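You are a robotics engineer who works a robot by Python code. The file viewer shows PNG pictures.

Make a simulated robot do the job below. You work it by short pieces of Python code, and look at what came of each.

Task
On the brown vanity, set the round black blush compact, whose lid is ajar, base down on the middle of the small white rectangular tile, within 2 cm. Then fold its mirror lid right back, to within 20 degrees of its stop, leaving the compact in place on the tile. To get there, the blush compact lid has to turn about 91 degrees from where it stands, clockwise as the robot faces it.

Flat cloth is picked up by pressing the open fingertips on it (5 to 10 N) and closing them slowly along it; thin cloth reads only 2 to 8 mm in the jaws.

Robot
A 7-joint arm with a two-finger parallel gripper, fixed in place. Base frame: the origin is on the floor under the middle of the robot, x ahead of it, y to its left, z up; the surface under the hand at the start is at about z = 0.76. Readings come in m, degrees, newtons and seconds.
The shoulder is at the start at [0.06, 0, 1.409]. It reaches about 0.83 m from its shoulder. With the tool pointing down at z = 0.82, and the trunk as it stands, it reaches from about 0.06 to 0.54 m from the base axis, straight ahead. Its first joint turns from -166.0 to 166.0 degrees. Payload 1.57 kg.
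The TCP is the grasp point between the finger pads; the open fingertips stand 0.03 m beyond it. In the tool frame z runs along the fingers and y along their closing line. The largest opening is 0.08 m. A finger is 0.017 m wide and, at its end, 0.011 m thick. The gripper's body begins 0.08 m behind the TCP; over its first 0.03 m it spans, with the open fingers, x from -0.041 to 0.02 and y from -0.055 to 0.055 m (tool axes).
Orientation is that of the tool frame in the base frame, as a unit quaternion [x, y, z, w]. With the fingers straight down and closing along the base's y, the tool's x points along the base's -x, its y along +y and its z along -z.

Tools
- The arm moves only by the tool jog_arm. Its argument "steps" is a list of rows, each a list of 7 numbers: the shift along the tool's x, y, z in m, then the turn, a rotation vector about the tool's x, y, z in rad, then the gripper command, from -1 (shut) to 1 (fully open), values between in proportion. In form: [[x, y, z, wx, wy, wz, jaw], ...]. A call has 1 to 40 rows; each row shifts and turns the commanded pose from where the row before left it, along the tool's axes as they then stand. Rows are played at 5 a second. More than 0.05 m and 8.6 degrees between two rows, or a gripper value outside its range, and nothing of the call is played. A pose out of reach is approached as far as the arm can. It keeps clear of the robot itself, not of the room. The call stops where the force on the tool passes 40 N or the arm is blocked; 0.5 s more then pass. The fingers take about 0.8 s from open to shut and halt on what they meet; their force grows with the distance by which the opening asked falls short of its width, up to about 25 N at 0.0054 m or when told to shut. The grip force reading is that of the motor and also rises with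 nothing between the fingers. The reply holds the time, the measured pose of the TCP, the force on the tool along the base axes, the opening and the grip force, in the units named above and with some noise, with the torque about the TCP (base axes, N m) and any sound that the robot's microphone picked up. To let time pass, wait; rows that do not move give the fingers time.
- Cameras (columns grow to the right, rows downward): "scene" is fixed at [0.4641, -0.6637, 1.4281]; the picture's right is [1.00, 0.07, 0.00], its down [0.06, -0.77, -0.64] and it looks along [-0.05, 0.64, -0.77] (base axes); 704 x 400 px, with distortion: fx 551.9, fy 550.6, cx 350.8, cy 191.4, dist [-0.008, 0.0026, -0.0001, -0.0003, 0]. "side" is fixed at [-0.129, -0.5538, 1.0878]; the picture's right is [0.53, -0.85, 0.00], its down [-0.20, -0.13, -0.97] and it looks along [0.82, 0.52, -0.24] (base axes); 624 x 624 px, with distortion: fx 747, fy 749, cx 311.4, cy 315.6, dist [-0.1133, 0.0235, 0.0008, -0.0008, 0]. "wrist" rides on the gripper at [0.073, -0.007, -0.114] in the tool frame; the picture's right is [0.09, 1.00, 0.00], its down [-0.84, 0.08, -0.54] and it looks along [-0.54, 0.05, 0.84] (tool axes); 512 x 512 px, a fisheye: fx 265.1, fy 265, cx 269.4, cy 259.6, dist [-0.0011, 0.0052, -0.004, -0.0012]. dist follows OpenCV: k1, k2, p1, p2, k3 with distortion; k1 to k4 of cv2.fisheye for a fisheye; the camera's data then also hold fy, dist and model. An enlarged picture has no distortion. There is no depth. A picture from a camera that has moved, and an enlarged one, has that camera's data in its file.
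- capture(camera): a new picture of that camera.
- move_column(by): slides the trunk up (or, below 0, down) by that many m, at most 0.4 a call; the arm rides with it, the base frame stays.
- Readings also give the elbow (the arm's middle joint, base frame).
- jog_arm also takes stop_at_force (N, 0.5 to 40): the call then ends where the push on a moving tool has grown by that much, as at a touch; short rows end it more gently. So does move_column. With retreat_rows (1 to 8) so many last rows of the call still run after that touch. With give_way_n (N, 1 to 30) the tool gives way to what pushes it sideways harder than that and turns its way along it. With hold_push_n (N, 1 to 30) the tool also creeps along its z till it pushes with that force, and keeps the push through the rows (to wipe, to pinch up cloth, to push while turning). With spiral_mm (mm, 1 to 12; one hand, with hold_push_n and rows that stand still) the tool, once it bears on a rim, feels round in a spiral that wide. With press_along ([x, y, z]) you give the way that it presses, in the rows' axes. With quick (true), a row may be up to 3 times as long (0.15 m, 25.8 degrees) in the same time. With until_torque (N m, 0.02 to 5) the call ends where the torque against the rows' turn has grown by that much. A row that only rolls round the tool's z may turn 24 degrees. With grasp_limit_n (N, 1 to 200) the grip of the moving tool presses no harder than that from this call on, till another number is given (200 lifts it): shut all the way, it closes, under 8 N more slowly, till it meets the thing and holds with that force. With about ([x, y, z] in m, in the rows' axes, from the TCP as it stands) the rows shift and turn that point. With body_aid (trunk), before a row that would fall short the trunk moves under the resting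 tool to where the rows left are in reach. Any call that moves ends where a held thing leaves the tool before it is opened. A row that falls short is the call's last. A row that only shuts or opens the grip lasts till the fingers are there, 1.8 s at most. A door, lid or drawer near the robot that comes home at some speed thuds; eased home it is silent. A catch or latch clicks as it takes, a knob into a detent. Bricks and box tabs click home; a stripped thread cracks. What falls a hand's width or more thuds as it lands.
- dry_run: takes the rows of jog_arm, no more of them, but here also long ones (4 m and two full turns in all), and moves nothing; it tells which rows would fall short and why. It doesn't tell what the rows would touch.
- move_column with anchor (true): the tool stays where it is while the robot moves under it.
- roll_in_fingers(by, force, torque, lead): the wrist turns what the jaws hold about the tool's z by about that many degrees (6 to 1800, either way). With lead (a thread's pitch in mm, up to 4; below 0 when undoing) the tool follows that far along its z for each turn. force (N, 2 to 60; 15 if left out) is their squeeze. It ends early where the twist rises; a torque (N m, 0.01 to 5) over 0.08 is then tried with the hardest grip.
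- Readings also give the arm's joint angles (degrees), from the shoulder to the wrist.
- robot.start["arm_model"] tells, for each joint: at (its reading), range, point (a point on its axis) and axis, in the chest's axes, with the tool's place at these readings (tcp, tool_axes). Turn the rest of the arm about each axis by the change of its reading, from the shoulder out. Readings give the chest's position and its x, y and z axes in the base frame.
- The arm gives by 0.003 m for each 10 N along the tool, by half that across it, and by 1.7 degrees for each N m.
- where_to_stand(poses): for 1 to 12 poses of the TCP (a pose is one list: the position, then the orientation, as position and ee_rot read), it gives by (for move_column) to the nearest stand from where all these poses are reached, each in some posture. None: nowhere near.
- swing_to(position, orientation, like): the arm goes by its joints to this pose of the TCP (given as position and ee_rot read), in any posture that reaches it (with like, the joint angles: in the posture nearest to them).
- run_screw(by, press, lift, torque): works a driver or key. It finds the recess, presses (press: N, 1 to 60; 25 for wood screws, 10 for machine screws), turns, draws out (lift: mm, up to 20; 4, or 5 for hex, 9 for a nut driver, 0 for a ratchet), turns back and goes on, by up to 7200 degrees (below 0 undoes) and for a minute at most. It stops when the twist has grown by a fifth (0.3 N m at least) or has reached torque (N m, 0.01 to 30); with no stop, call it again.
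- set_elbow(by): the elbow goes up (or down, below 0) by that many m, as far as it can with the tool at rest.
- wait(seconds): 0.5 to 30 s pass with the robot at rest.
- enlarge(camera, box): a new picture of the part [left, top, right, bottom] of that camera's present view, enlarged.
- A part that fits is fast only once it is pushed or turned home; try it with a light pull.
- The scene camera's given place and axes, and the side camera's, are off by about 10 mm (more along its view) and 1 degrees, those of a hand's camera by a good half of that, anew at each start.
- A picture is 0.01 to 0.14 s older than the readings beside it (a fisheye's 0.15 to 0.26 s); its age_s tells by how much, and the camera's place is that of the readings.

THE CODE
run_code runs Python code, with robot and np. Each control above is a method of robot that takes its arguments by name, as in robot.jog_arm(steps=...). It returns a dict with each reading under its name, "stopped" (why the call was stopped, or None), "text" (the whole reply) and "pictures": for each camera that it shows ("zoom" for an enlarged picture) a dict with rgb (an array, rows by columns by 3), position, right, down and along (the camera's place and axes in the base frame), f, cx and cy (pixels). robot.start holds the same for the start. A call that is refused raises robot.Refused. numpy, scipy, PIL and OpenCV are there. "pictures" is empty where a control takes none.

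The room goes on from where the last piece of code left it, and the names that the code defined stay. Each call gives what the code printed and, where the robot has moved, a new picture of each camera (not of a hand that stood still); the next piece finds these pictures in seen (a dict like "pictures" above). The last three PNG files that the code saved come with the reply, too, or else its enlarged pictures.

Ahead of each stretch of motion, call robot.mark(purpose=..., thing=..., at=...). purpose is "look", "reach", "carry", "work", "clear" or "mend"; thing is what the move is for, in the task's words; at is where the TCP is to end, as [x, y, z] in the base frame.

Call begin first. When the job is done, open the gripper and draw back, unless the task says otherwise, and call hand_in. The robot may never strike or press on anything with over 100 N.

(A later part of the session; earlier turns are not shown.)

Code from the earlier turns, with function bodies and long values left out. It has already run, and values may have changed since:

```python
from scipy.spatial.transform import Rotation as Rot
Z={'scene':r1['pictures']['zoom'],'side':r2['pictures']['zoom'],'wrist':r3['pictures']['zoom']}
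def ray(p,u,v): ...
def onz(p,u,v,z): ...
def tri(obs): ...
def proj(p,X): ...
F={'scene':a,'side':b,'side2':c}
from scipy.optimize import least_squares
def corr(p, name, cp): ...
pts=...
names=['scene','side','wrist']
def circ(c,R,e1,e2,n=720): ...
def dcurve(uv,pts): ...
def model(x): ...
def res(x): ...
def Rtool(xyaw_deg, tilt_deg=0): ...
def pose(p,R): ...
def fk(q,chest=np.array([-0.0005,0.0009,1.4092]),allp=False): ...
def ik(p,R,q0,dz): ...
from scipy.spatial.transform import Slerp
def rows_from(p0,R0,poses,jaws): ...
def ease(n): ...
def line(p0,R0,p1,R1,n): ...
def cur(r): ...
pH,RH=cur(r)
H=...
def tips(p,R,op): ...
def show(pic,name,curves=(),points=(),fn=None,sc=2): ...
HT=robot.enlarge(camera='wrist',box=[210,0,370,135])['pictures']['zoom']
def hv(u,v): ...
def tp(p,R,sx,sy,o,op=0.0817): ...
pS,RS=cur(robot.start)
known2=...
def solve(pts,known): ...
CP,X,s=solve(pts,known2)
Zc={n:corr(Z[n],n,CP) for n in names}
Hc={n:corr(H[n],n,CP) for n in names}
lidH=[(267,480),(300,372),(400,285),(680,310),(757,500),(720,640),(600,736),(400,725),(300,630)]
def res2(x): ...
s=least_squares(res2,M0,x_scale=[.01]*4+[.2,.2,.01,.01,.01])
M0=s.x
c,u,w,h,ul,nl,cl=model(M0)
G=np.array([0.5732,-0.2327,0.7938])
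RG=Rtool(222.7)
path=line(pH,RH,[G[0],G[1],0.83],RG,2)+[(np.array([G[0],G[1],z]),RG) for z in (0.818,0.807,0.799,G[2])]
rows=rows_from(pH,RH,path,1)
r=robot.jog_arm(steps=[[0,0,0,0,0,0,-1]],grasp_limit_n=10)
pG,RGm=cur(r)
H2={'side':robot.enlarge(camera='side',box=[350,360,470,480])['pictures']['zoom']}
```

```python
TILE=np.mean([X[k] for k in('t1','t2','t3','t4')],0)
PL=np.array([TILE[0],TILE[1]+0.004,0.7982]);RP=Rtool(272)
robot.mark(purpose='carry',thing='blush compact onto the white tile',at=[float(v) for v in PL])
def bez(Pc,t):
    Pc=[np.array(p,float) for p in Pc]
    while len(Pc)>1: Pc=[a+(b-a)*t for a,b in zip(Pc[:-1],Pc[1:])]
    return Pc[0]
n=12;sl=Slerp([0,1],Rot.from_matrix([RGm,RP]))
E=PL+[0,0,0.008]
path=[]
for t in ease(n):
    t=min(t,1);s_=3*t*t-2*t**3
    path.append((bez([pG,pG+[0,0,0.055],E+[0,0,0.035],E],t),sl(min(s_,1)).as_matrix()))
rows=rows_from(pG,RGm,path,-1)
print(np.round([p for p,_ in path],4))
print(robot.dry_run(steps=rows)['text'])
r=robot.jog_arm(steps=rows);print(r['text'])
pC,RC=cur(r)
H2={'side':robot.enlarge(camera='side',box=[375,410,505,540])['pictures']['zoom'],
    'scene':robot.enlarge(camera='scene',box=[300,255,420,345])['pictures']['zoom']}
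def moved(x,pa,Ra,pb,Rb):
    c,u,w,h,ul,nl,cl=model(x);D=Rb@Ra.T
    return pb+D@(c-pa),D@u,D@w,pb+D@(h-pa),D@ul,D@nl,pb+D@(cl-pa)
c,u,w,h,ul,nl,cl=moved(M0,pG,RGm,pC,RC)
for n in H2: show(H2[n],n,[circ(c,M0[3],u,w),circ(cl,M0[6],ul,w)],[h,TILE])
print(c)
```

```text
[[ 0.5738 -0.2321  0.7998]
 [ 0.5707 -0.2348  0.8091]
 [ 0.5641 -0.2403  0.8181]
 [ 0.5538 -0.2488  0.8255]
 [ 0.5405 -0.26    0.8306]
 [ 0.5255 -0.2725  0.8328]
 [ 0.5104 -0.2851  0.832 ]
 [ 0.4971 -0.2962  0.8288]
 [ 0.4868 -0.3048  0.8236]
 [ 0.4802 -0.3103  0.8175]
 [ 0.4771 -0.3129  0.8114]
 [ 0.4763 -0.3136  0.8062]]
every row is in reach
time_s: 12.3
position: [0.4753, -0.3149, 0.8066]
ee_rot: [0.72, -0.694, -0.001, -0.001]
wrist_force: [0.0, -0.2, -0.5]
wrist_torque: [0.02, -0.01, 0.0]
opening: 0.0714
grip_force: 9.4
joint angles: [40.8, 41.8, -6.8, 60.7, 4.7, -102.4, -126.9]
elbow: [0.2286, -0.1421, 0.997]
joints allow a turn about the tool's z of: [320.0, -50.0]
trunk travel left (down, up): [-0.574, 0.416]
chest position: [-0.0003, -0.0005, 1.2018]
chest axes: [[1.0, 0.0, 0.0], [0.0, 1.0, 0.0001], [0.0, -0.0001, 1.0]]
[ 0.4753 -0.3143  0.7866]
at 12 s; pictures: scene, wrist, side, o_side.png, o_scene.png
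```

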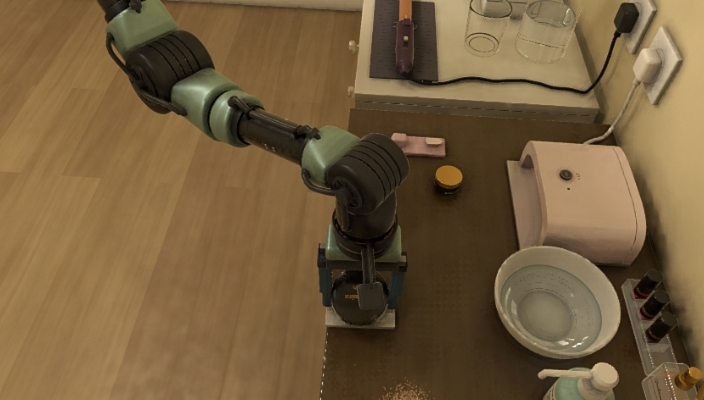

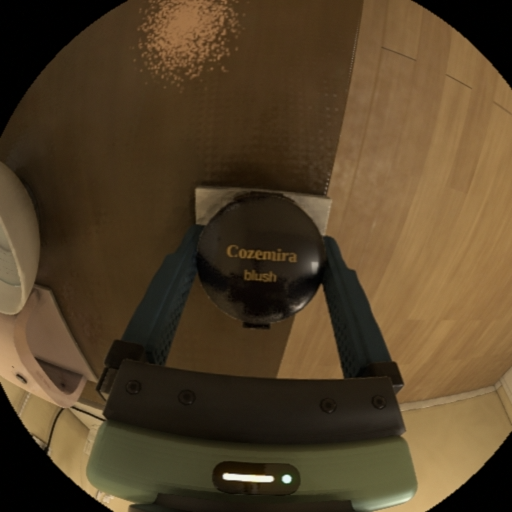

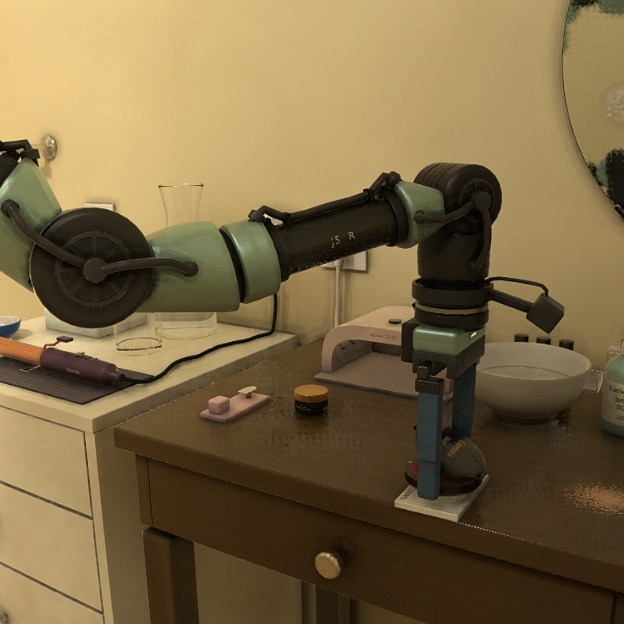

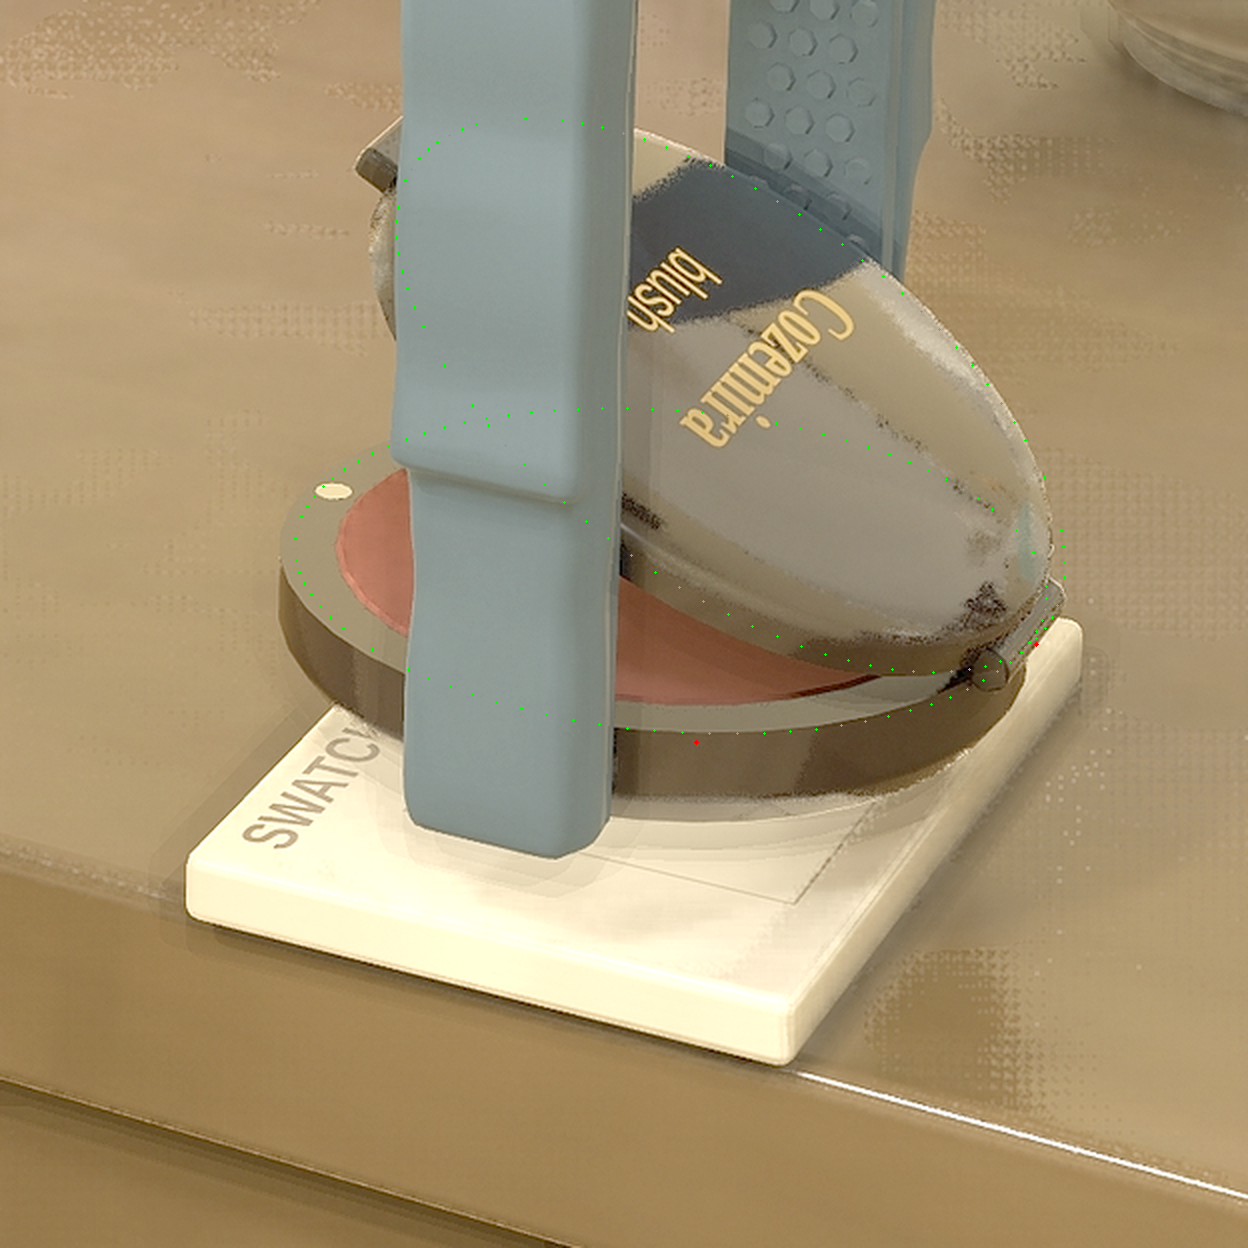

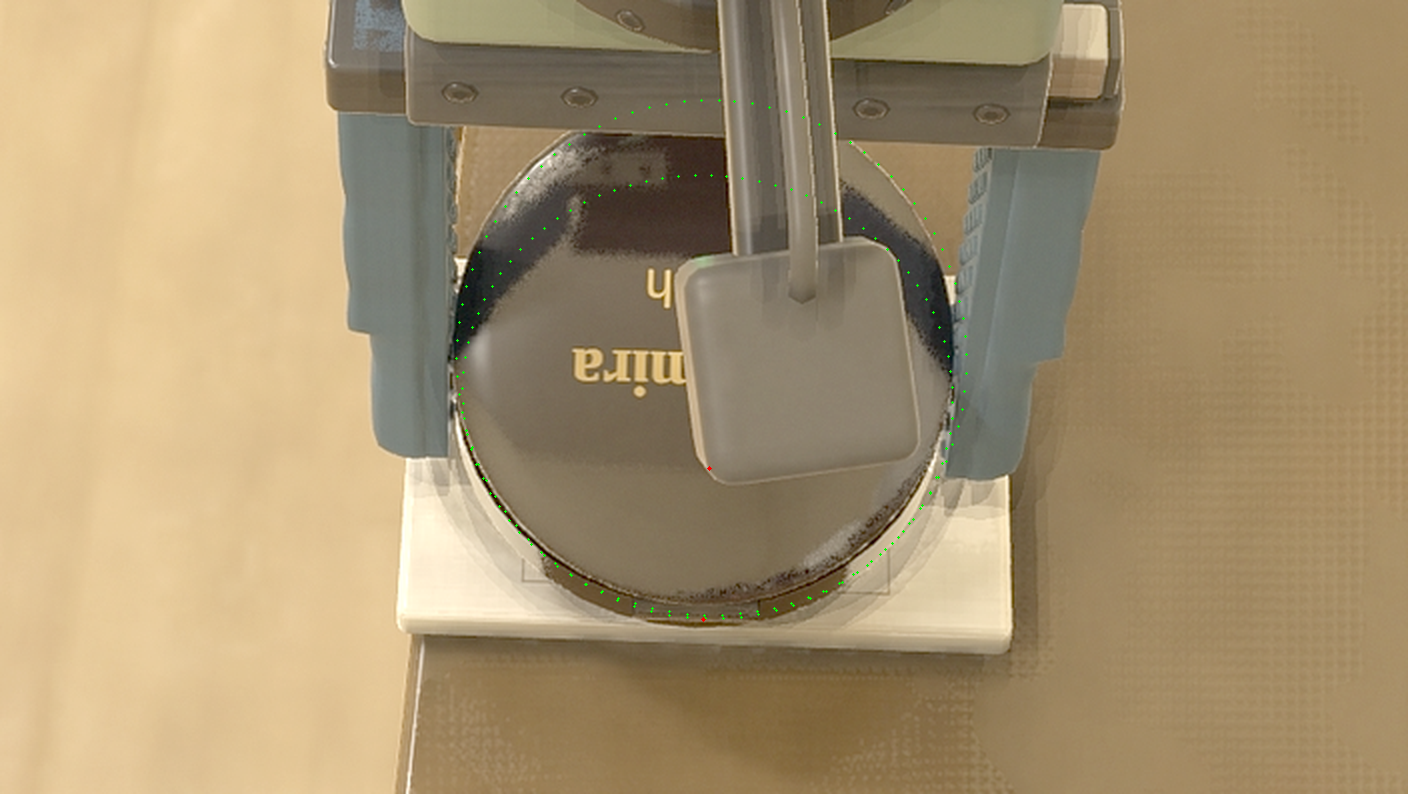

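```python
path=[(pC+[0.0015,0,-0.004],RC),(pC+[0.0015,0,-0.007],RC),(pC+[0.0015,0,-0.009],RC),(pC+[0.0015,0,-0.0105],RC),(pC+[0.0015,0,-0.012],RC)]
r=robot.jog_arm(steps=rows_from(pC,RC,path,-1),stop_at_force=2);print(r['text'])
pD,RD=cur(r)
H2={'side':robot.enlarge(camera='side',box=[375,410,505,540])['pictures']['zoom']}
c,u,w,h,ul,nl,cl=moved(M0,pG,RGm,pD,RD)
for n in H2: show(H2[n],n,[circ(c,M0[3],u,w),circ(cl,M0[6],ul,w)],[h,TILE])
print(c)
```

```text
time_s: 13.6
position: [0.4765, -0.3153, 0.7995]
ee_rot: [0.72, -0.694, -0.001, 0.0]
wrist_force: [-0.2, 1.1, 0.5]
wrist_torque: [0.05, -0.01, -0.02]
opening: 0.0714
grip_force: 9.7
joint angles: [40.6, 42.1, -6.9, 58.7, 4.7, -100.7, -126.7]
elbow: [0.2349, -0.1414, 1.0017]
joints allow a turn about the tool's z of: [320.0, -50.0]
trunk travel left (down, up): [-0.576, 0.414]
chest position: [-0.0004, -0.0003, 1.2018]
chest axes: [[1.0, 0.0, 0.0001], [0.0, 1.0, -0.0001], [-0.0001, 0.0001, 1.0]]
stopped in row 4: the force on the tool changed by as much as was asked; the commanded pose now lies on the row's line, as far along as the tool got
[ 0.4765 -0.3147  0.7795]
at 14 s; pictures: scene, wrist, side, o_side.png
```

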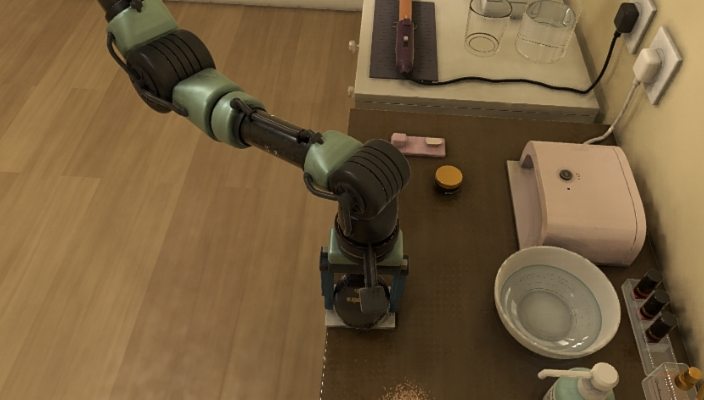

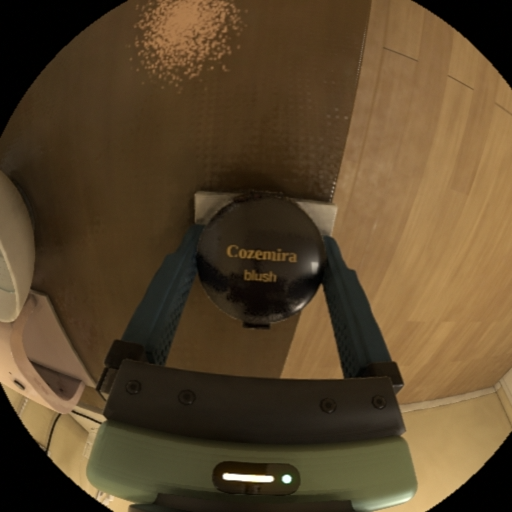

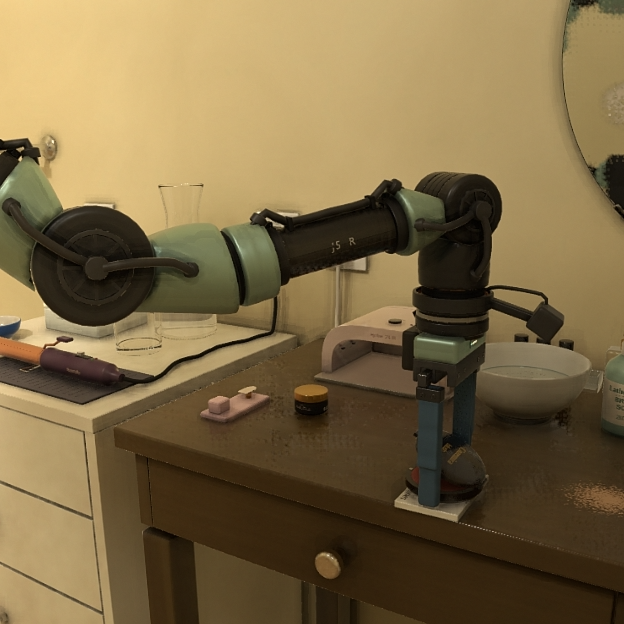

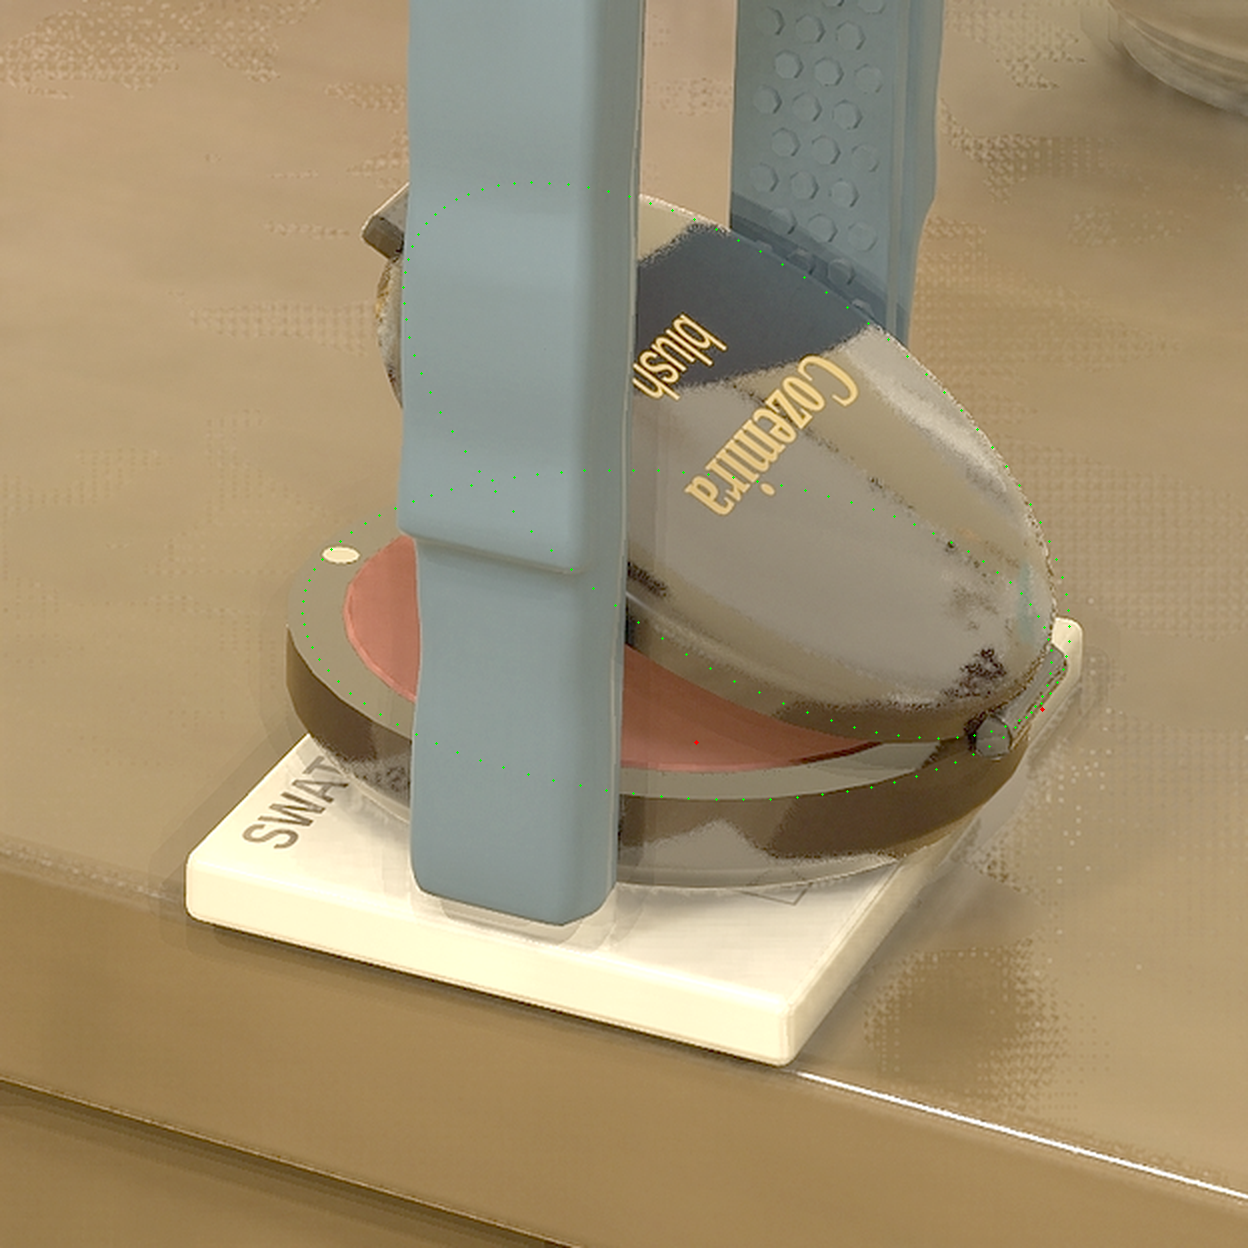

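```python
hinge=h+np.array([-0.0005,0.0012,-0.0003]);uu=u.copy();uu[2]=0;uu/=np.linalg.norm(uu)
YAW=np.degrees(np.arctan2(-uu[1],-uu[0]))%360
print(hinge,uu,YAW)
UT=np.array([0.0085,0,0.03])
def poseU(s,z,tilt):
    R=Rtool(YAW,tilt); return hinge+uu*s+np.array([0,0,z])-R@UT,R
U0=pD+RD@UT-hinge;s0,z0=U0@uu,U0[2];print(s0,z0)
path=[(pD+[0,0,0.008],RD)];jaws=[1]
n=12
for t in ease(n):
    t=min(t,1)
    s_,z_=bez([[s0,z0+0.008],[s0+0.005,z0+0.04],[0.095,0.036],[0.082,0.029]],t)
    path.append(poseU(s_,z_,52*t));jaws.append(1)
    print(round(s_,4),round(z_,4),round(52*t,1))
jaws[-5:]=[0.6,0.1,-0.4,-0.8,-1]
rows=rows_from(pD,RD,path,jaws)
print(robot.dry_run(steps=rows)['text'])
full=path+[poseU(0.065*np.cos(np.radians(a)),0.065*np.sin(np.radians(a)),52-12*(a-22)/118) for a in range(22,141,8)]
print(robot.dry_run(steps=rows_from(pD,RD,full,1))['text'])
q=np.array(r['joint angles'])
for p,R in full[::2]:
    q,e=ik(p,R,q,-0.2074);pp,RR,PP=fk(q,np.array([0,0,1.2018]),True);print(np.round(q),round(e,1),PP[3],PP[5])
```

```text
[ 0.4774 -0.3501  0.7792] [-0.0401  0.9992  0.    ] 272.29948932167173
0.02636572357056461 -0.009720808102074652
0.0276 0.003 2.7
0.0305 0.0087 6.3
0.0355 0.0146 10.6
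0.0427 0.0202 15.4
0.0515 0.0248 20.6
0.0609 0.0283 26.0
0.0698 0.0305 31.4
0.0769 0.0315 36.6
0.0816 0.0316 41.4
0.0836 0.031 45.7
0.0834 0.03 49.3
0.082 0.029 52.0
every row is in reach
every row is in reach
[  39.   42.   -3.   60.    2. -102. -128.] 0.0 [ 0.2359 -0.1387  0.9999] [ 0.4773 -0.3165  1.0325]
[  36.   38.   -2.   69.   -4. -103. -127.] 0.0 [ 0.2291 -0.1199  0.9828] [ 0.4752 -0.2843  1.0405]
[  31.   32.   -2.   80.  -12. -103. -125.] 0.0 [ 0.218  -0.0932  0.9625] [ 0.4732 -0.2324  1.0429]
[  25.   26.   -3.   87.  -23. -101. -121.] 0.0 [ 0.203  -0.0639  0.9441] [ 0.4707 -0.1708  1.0329]
[  18.   21.   -3.   90.  -34.  -97. -116.] 0.0 [ 0.1874 -0.0398  0.9314] [ 0.4685 -0.1155  1.0104]
[  13.   17.   -2.   89.  -44.  -93. -111.] 0.0 [ 0.1759 -0.0253  0.9246] [ 0.467  -0.0791  0.982 ]
[  10.   16.   -2.   87.  -50.  -90. -107.] 0.0 [ 0.1703 -0.0189  0.9218] [ 0.4664 -0.0631  0.9585]
[  13.   17.   -0.   86.  -49.  -87. -110.] 0.0 [ 0.1758 -0.0259  0.9246] [ 0.4675 -0.0909  0.9649]
[  14.   19.    0.   88.  -47.  -88. -114.] 0.0 [ 0.1817 -0.0314  0.9277] [ 0.4681 -0.1065  0.9849]
[  17.   21.    1.   88.  -45.  -89. -117.] 0.0 [ 0.1886 -0.0388  0.9318] [ 0.4689 -0.1257  1.0011]
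[  19.   23.    1.   88.  -42.  -89. -120.] 0.0 [ 0.1955 -0.0478  0.9367] [ 0.4697 -0.1474  1.0128]
[  22.   25.    1.   86.  -40.  -88. -122.] 0.0 [ 0.2018 -0.0577  0.942 ] [ 0.4707 -0.1703  1.0194]
[  25.   27.    1.   83.  -38.  -87. -123.] 0.0 [ 0.2072 -0.0679  0.9475] [ 0.4716 -0.1931  1.0208]
[  27.   29.    1.   80.  -35.  -85. -124.] 0.0 [ 0.2115 -0.0776  0.9529] [ 0.4724 -0.2142  1.0174]
at 14 s; pictures: scene, wrist, side
```

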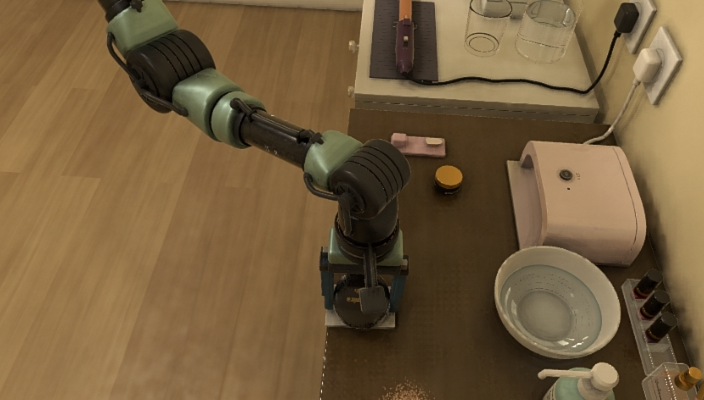

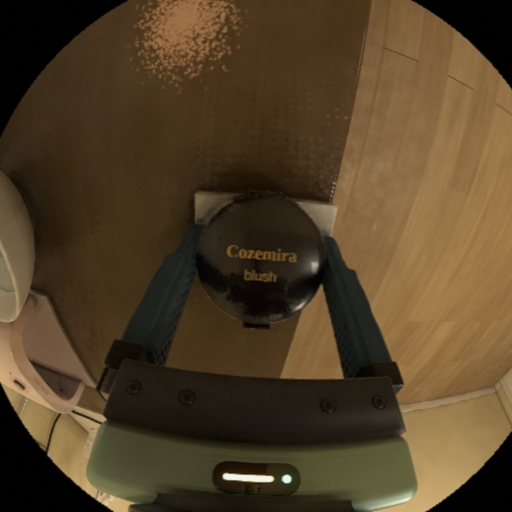

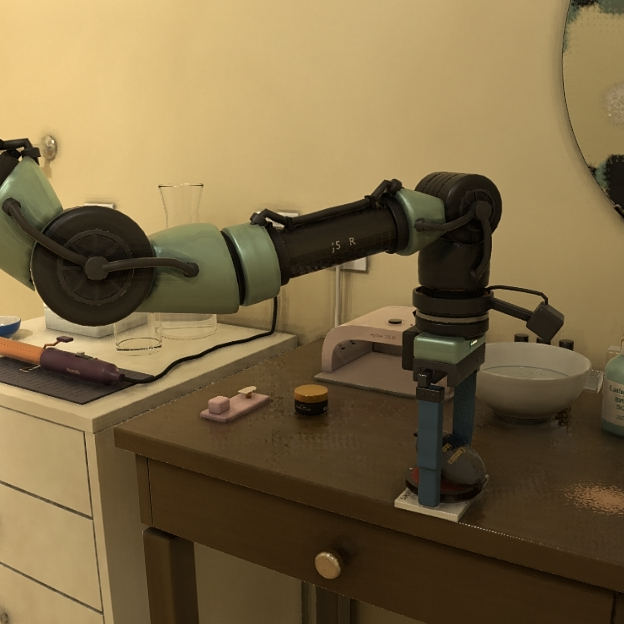

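```python
robot.mark(purpose='clear',thing='blush compact on the tile',at=[float(v) for v in pD])
r=robot.jog_arm(steps=[[0,0,0,0,0,0,1]]);print(r['opening'],r['position'])
pD2,RD2=cur(r)
path=[(pD+[0,0,0.007],RD)];jaws=[1]
for t in ease(12):
    t=min(t,1)
    s_,z_=bez([[s0,z0+0.007],[s0+0.015,z0+0.035],[0.095,0.036],[0.082,0.029]],t)
    path.append(poseU(s_,z_,52*t**1.25));jaws.append(1)
jaws[-5:]=[0.6,0.1,-0.4,-0.8,-1]
rows=rows_from(pD2,RD2,path,jaws)
robot.mark(purpose='reach',thing='mirror lid of the blush compact',at=[float(v) for v in path[-1][0]])
if r['opening']>0.078:
    r=robot.jog_arm(steps=rows);print(r['text'])
CMD=path[-1]
pK,RK=cur(r);print(CMD[0],pK)
def look(r,ang=None,boxs=[360,380,520,540],extra=()):
    p_,R_=cur(r)
    V={'side':robot.enlarge(camera='side',box=boxs)['pictures']['zoom'],
       'scene':robot.enlarge(camera='scene',box=[290,250,430,370])['pictures']['zoom']}
    U=p_+R_@UT-hinge
    print('U s,z,lat',U@uu,U[2],U@np.cross([0,0,1],uu),'r',np.hypot(U@uu,U[2]),'ang',np.degrees(np.arctan2(U[2],U@uu)))
    ww=np.cross([0,0,1.],uu);cv=[circ(hinge+uu*0.0366,0.0359,uu,ww)]
    if ang is not None:
        a=np.radians(ang);ul_=uu*np.cos(a)+np.array([0,0,1])*np.sin(a)
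        cv.append(circ(hinge+ul_*0.0366,0.0359,ul_,ww))
    for n in V: show(V[n],n,cv,[hinge,U+hinge,TILE]+list(extra))
    return V
V1=look(r,30)
```

```text
0.0801 [0.4765, -0.3153, 0.7995]
time_s: 17.3
position: [0.4749, -0.2394, 0.8198]
ee_rot: [0.647, -0.622, 0.32, 0.304]
wrist_force: [0.5, 0.0, 0.3]
wrist_torque: [-0.01, -0.03, 0.04]
opening: 0.0518
grip_force: 0.1
joint angles: [31.8, 17.6, -29.6, 86.8, -43.6, -94.2, -101.7]
elbow: [0.1659, -0.0483, 0.9228]
joints allow a turn about the tool's z of: [280.0, -70.0]
trunk travel left (down, up): [-0.576, 0.414]
chest position: [-0.0003, -0.0004, 1.2018]
chest axes: [[1.0, 0.0, 0.0], [0.0, 1.0, 0.0], [0.0, 0.0, 1.0]]
[ 0.473  -0.2393  0.82  ] [ 0.4749 -0.2394  0.8198]
U s,z,lat 0.0817757193393567 0.029008816456774 -0.002011505492806337 r 0.08676854099091467 ang 19.531443522629885
at 18 s; pictures: scene, wrist, side, o_side.png, o_scene.png
```

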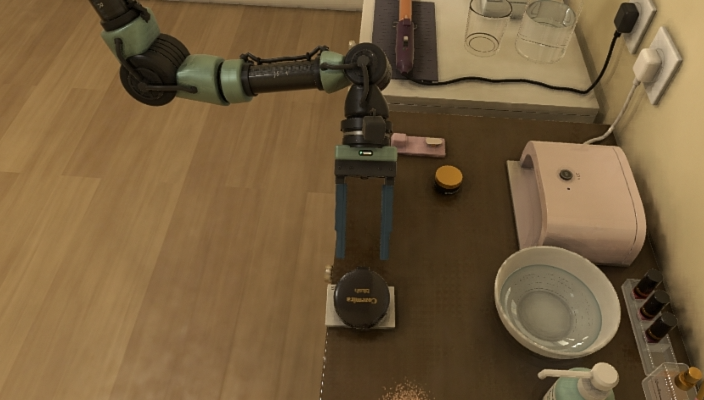

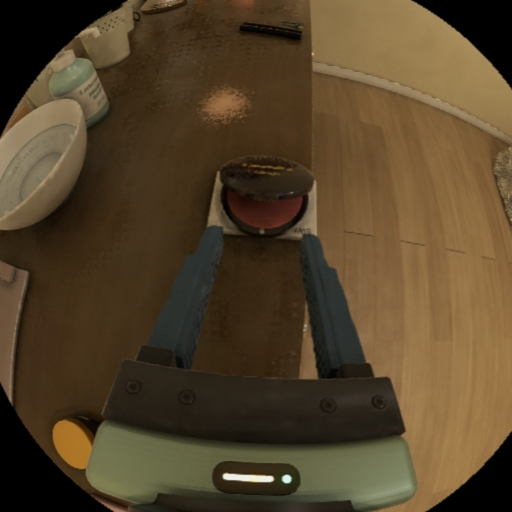

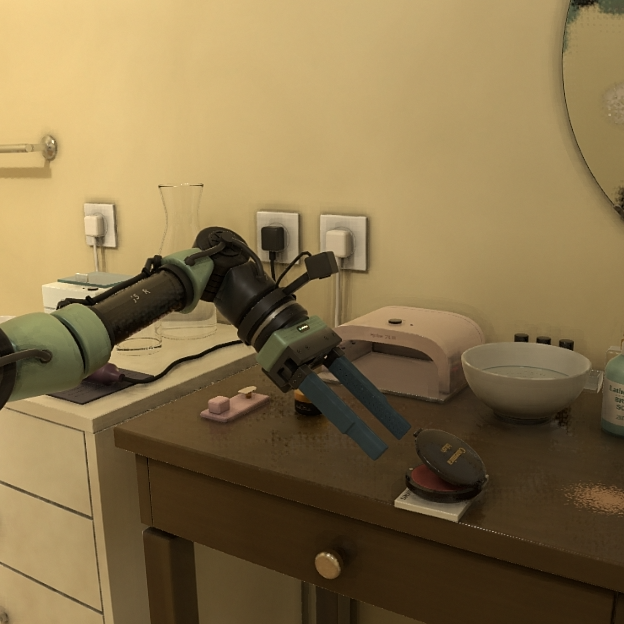

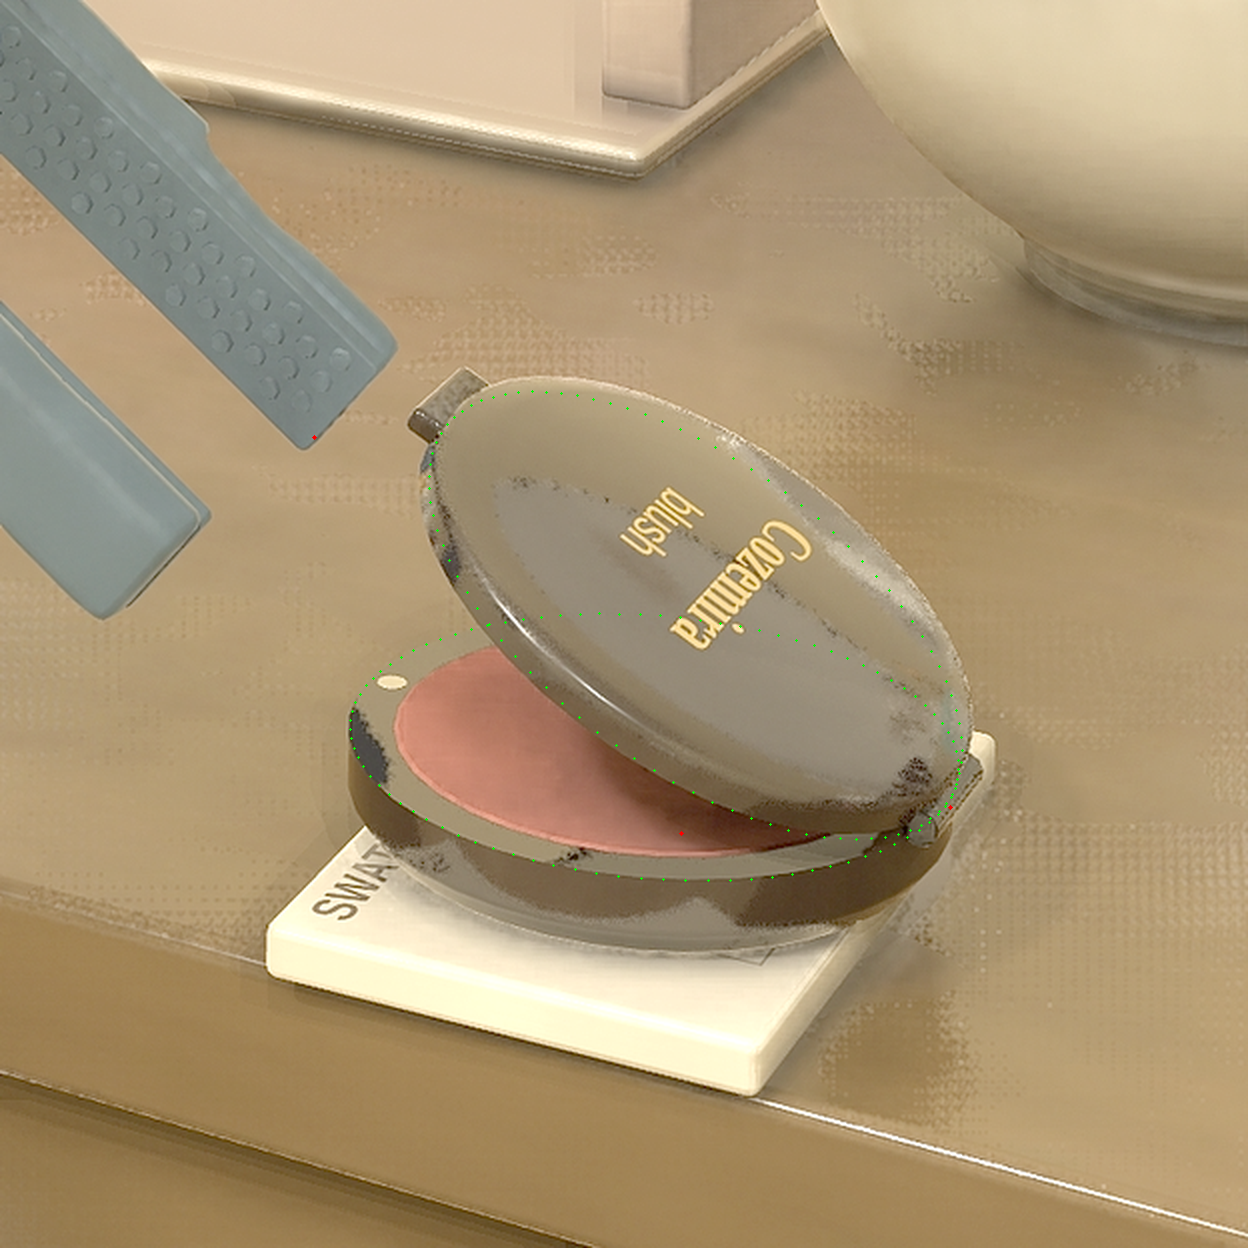

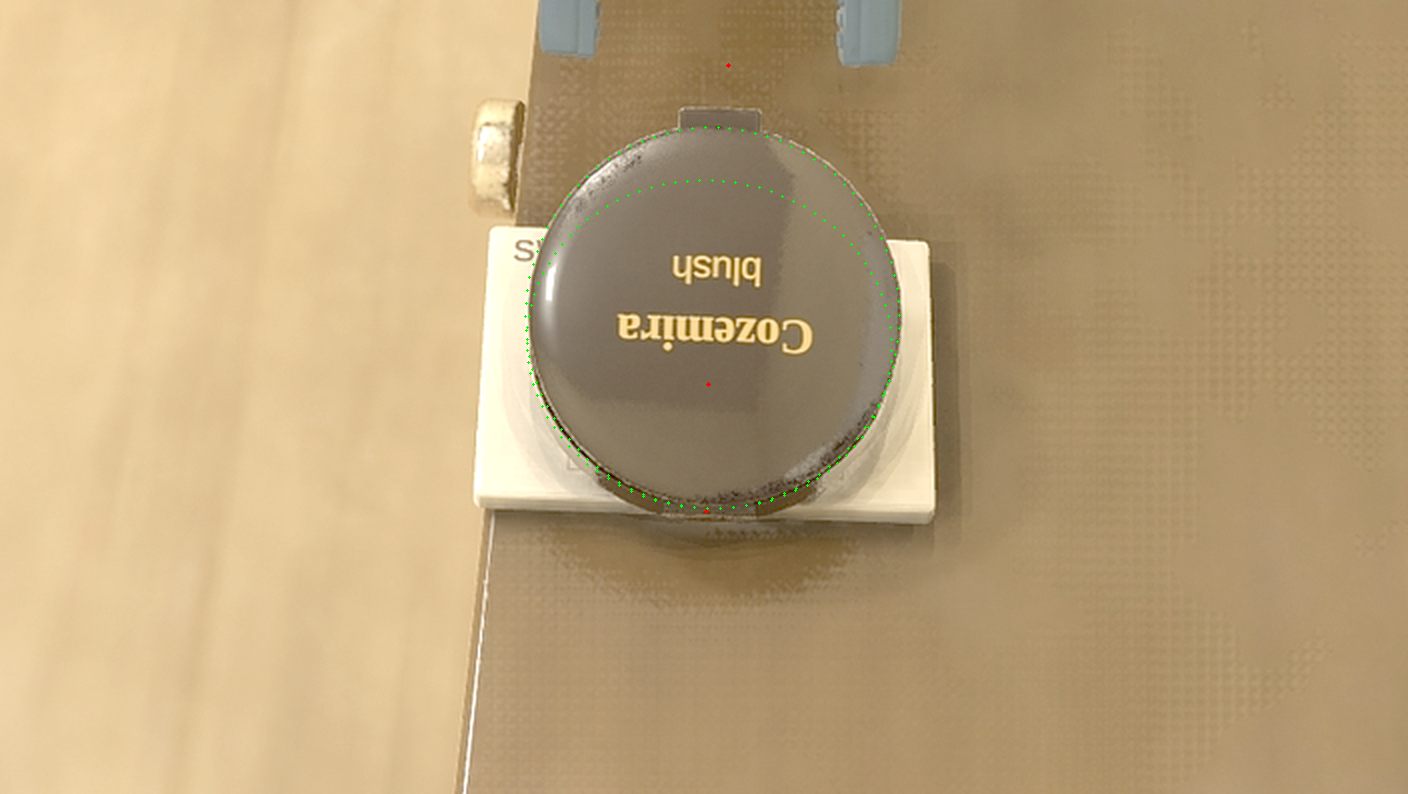

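```python
path=[poseU(s_,z_,52) for s_,z_ in [(0.081,0.0285),(0.079,0.028),(0.076,0.027),(0.071,0.026),(0.066,0.0252),(0.0615,0.025)]]
rows=rows_from(pK,RK,path,-1)
r=robot.jog_arm(steps=rows,grasp_limit_n=200);print(r['text'])
V2=look(r,30)
```

```text
time_s: 21.2
position: [0.4727, -0.2587, 0.8152]
ee_rot: [0.651, -0.623, 0.312, 0.302]
wrist_force: [-0.1, -0.2, 0.1]
wrist_torque: [0.0, -0.01, -0.02]
opening: 0.0003
grip_force: 0.0
joint angles: [33.5, 18.4, -28.3, 85.2, -42.3, -91.8, -103.5]
elbow: [0.1703, -0.0556, 0.9239]
joints allow a turn about the tool's z of: [280.0, -70.0]
trunk travel left (down, up): [-0.576, 0.414]
chest position: [-0.0003, -0.0004, 1.2018]
chest axes: [[1.0, 0.0, 0.0], [0.0, 1.0, 0.0], [0.0, 0.0, 1.0]]
U s,z,lat 0.06276840482464506 0.023947054630720332 0.0010666971866207782 r 0.06718135209801325 ang 20.882576587181966
at 21 s; pictures: scene, wrist, side, o_side.png, o_scene.png
```

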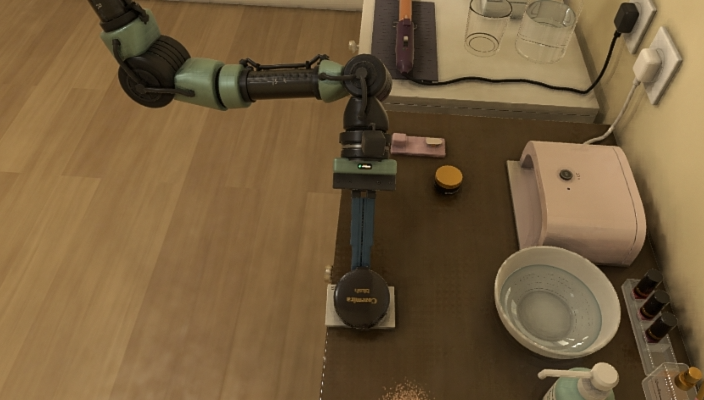

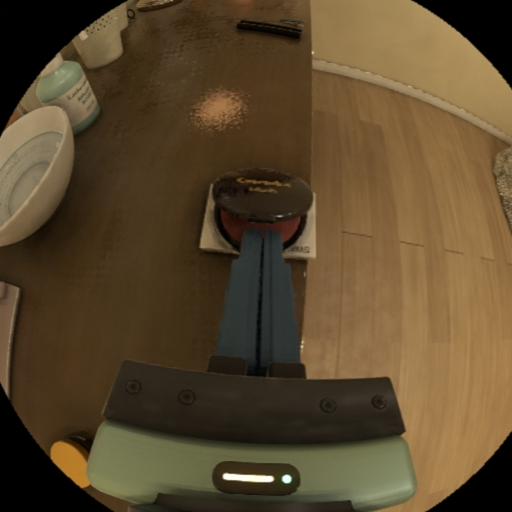

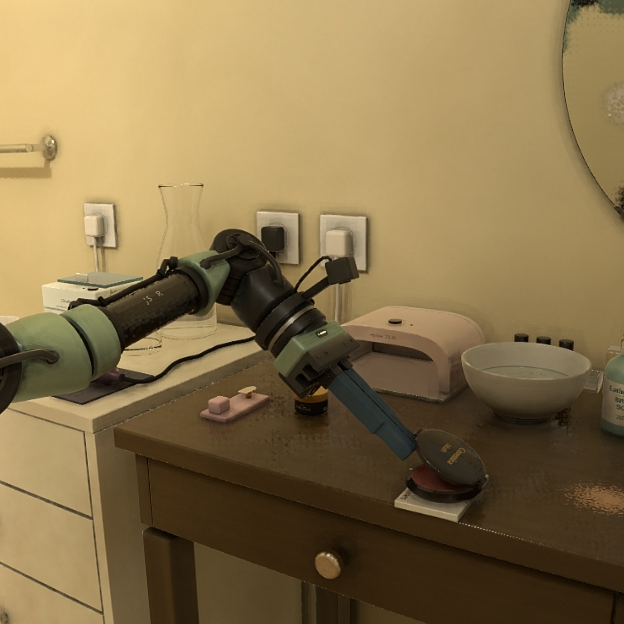

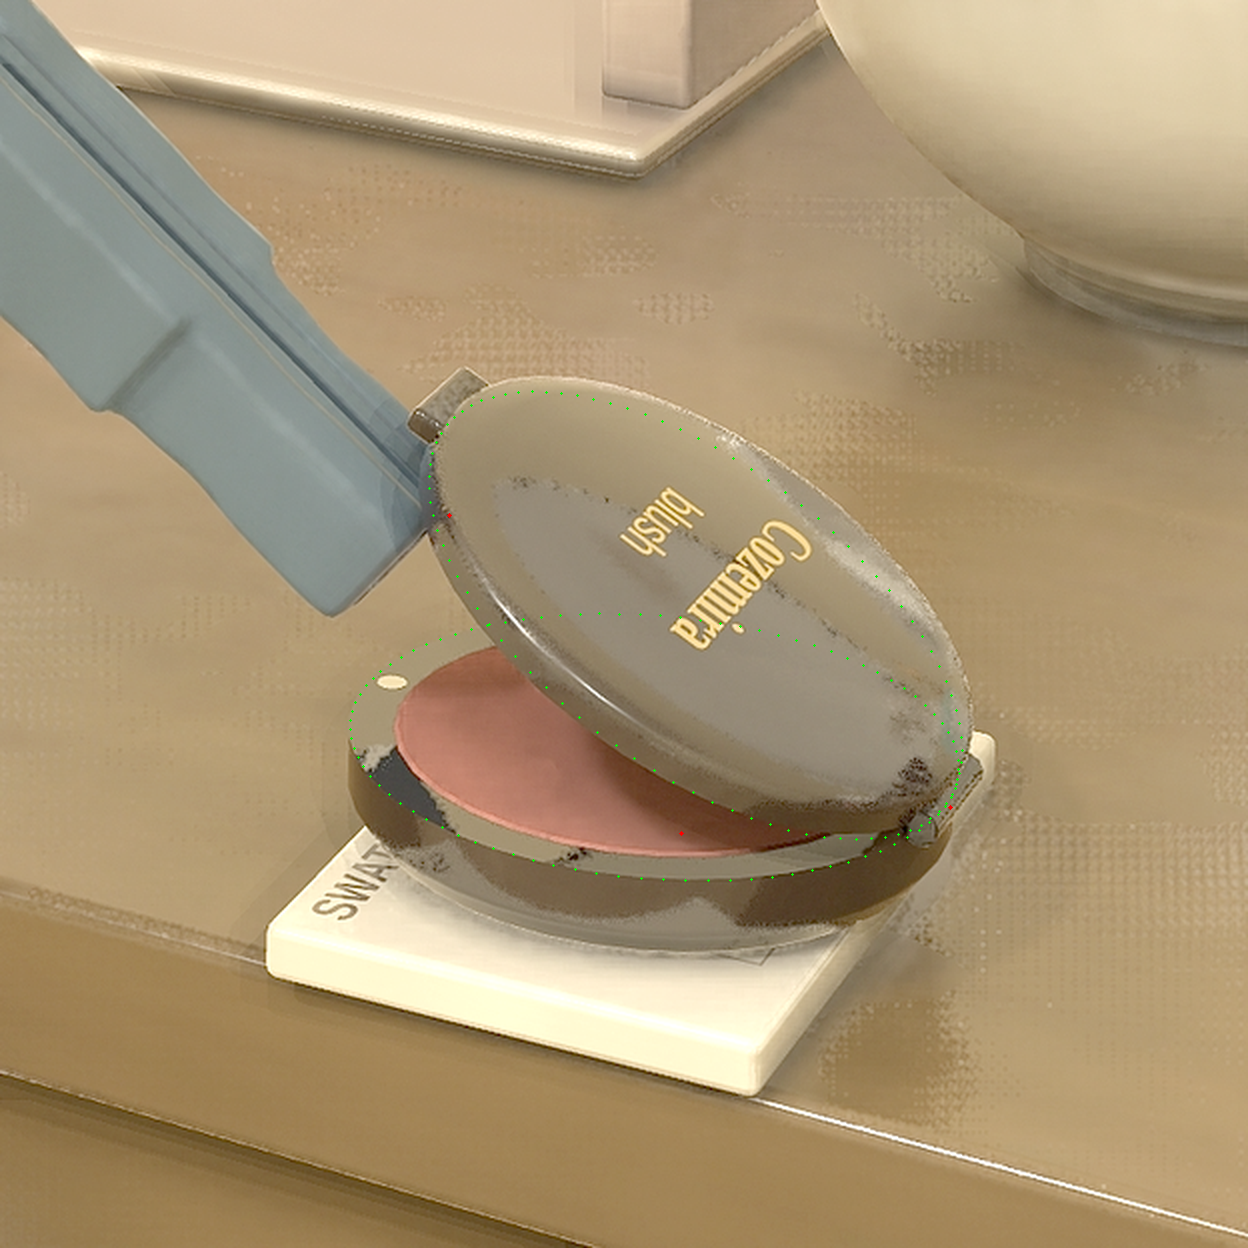

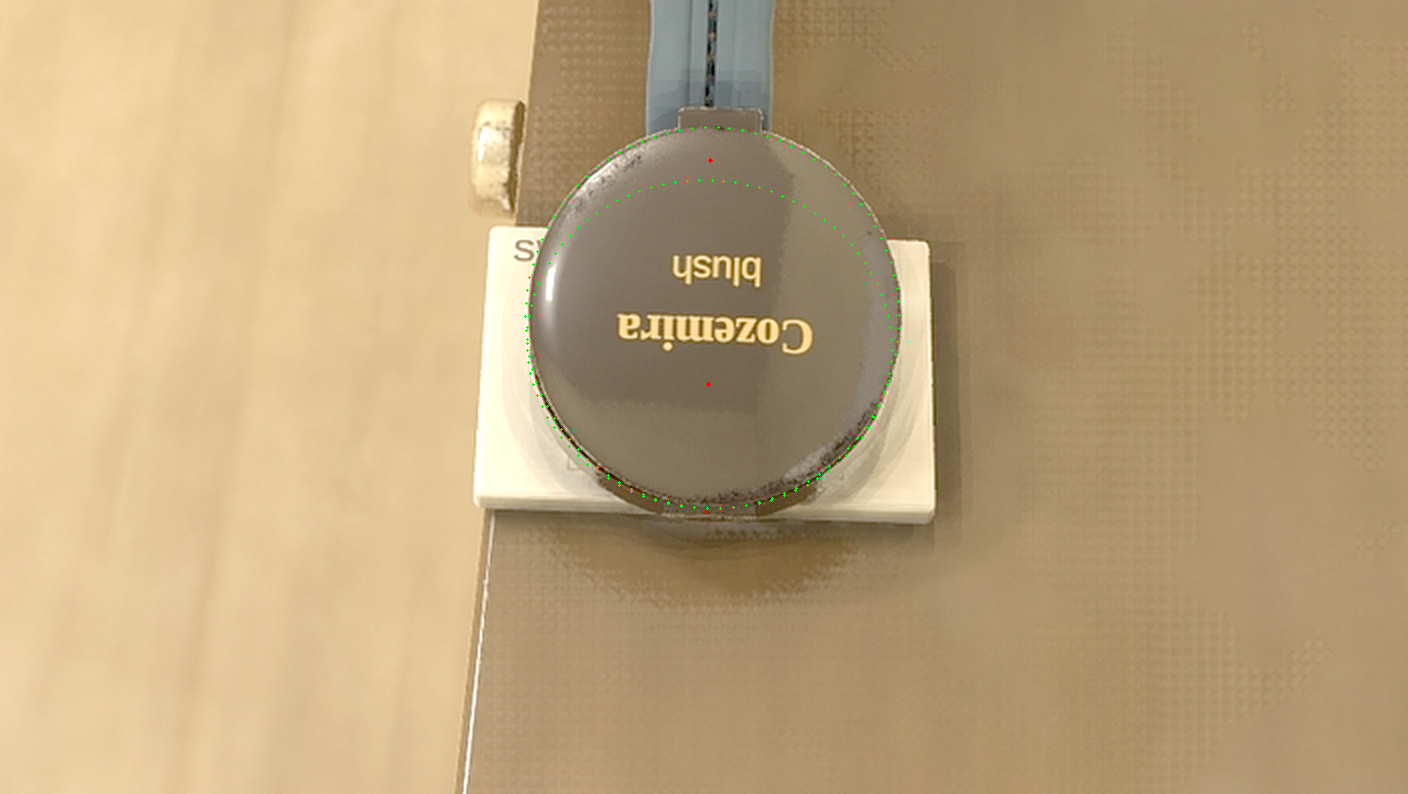

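```python
def arcpose(a):
    rr=np.interp(a,[20,35,65,125,145],[0.0665,0.0655,0.0665,0.061,0.060])
    tilt=np.interp(a,[20,60,130,145],[52,52,42,38])
    return poseU(rr*np.cos(np.radians(a)),rr*np.sin(np.radians(a)),tilt)
robot.mark(purpose='work',thing='fold the mirror lid of the blush compact back',at=[float(v) for v in arcpose(121)[0]])
pK,RK=cur(r)
path=[arcpose(a) for a in (24,27,30,34,38,42,46,50,54,57,60)]
r=robot.jog_arm(steps=rows_from(pK,RK,path,-1),stop_at_force=4);print(r['text'])
CMD=path[-1]
V3=look(r,60)
```

```text
time_s: 23.8
position: [0.4757, -0.2876, 0.8502]
ee_rot: [0.645, -0.624, 0.316, 0.306]
wrist_force: [-0.4, -0.6, -0.2]
wrist_torque: [-0.02, 0.0, -0.03]
opening: 0.0003
grip_force: 0.1
joint angles: [35.7, 21.0, -26.8, 88.0, -41.6, -92.7, -108.9]
elbow: [0.1744, -0.0656, 0.9306]
joints allow a turn about the tool's z of: [290.0, -140.0]
trunk travel left (down, up): [-0.576, 0.414]
chest position: [-0.0003, -0.0004, 1.2018]
chest axes: [[1.0, 0.0, 0.0], [0.0, 1.0, 0.0], [0.0, 0.0, 1.0]]
U s,z,lat 0.03361382511837764 0.05933218272536678 -0.0005636718277781924 r 0.06819235401454614 ang 60.46687940188739
at 24 s; pictures: scene, wrist, side, o_side.png, o_scene.png
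```

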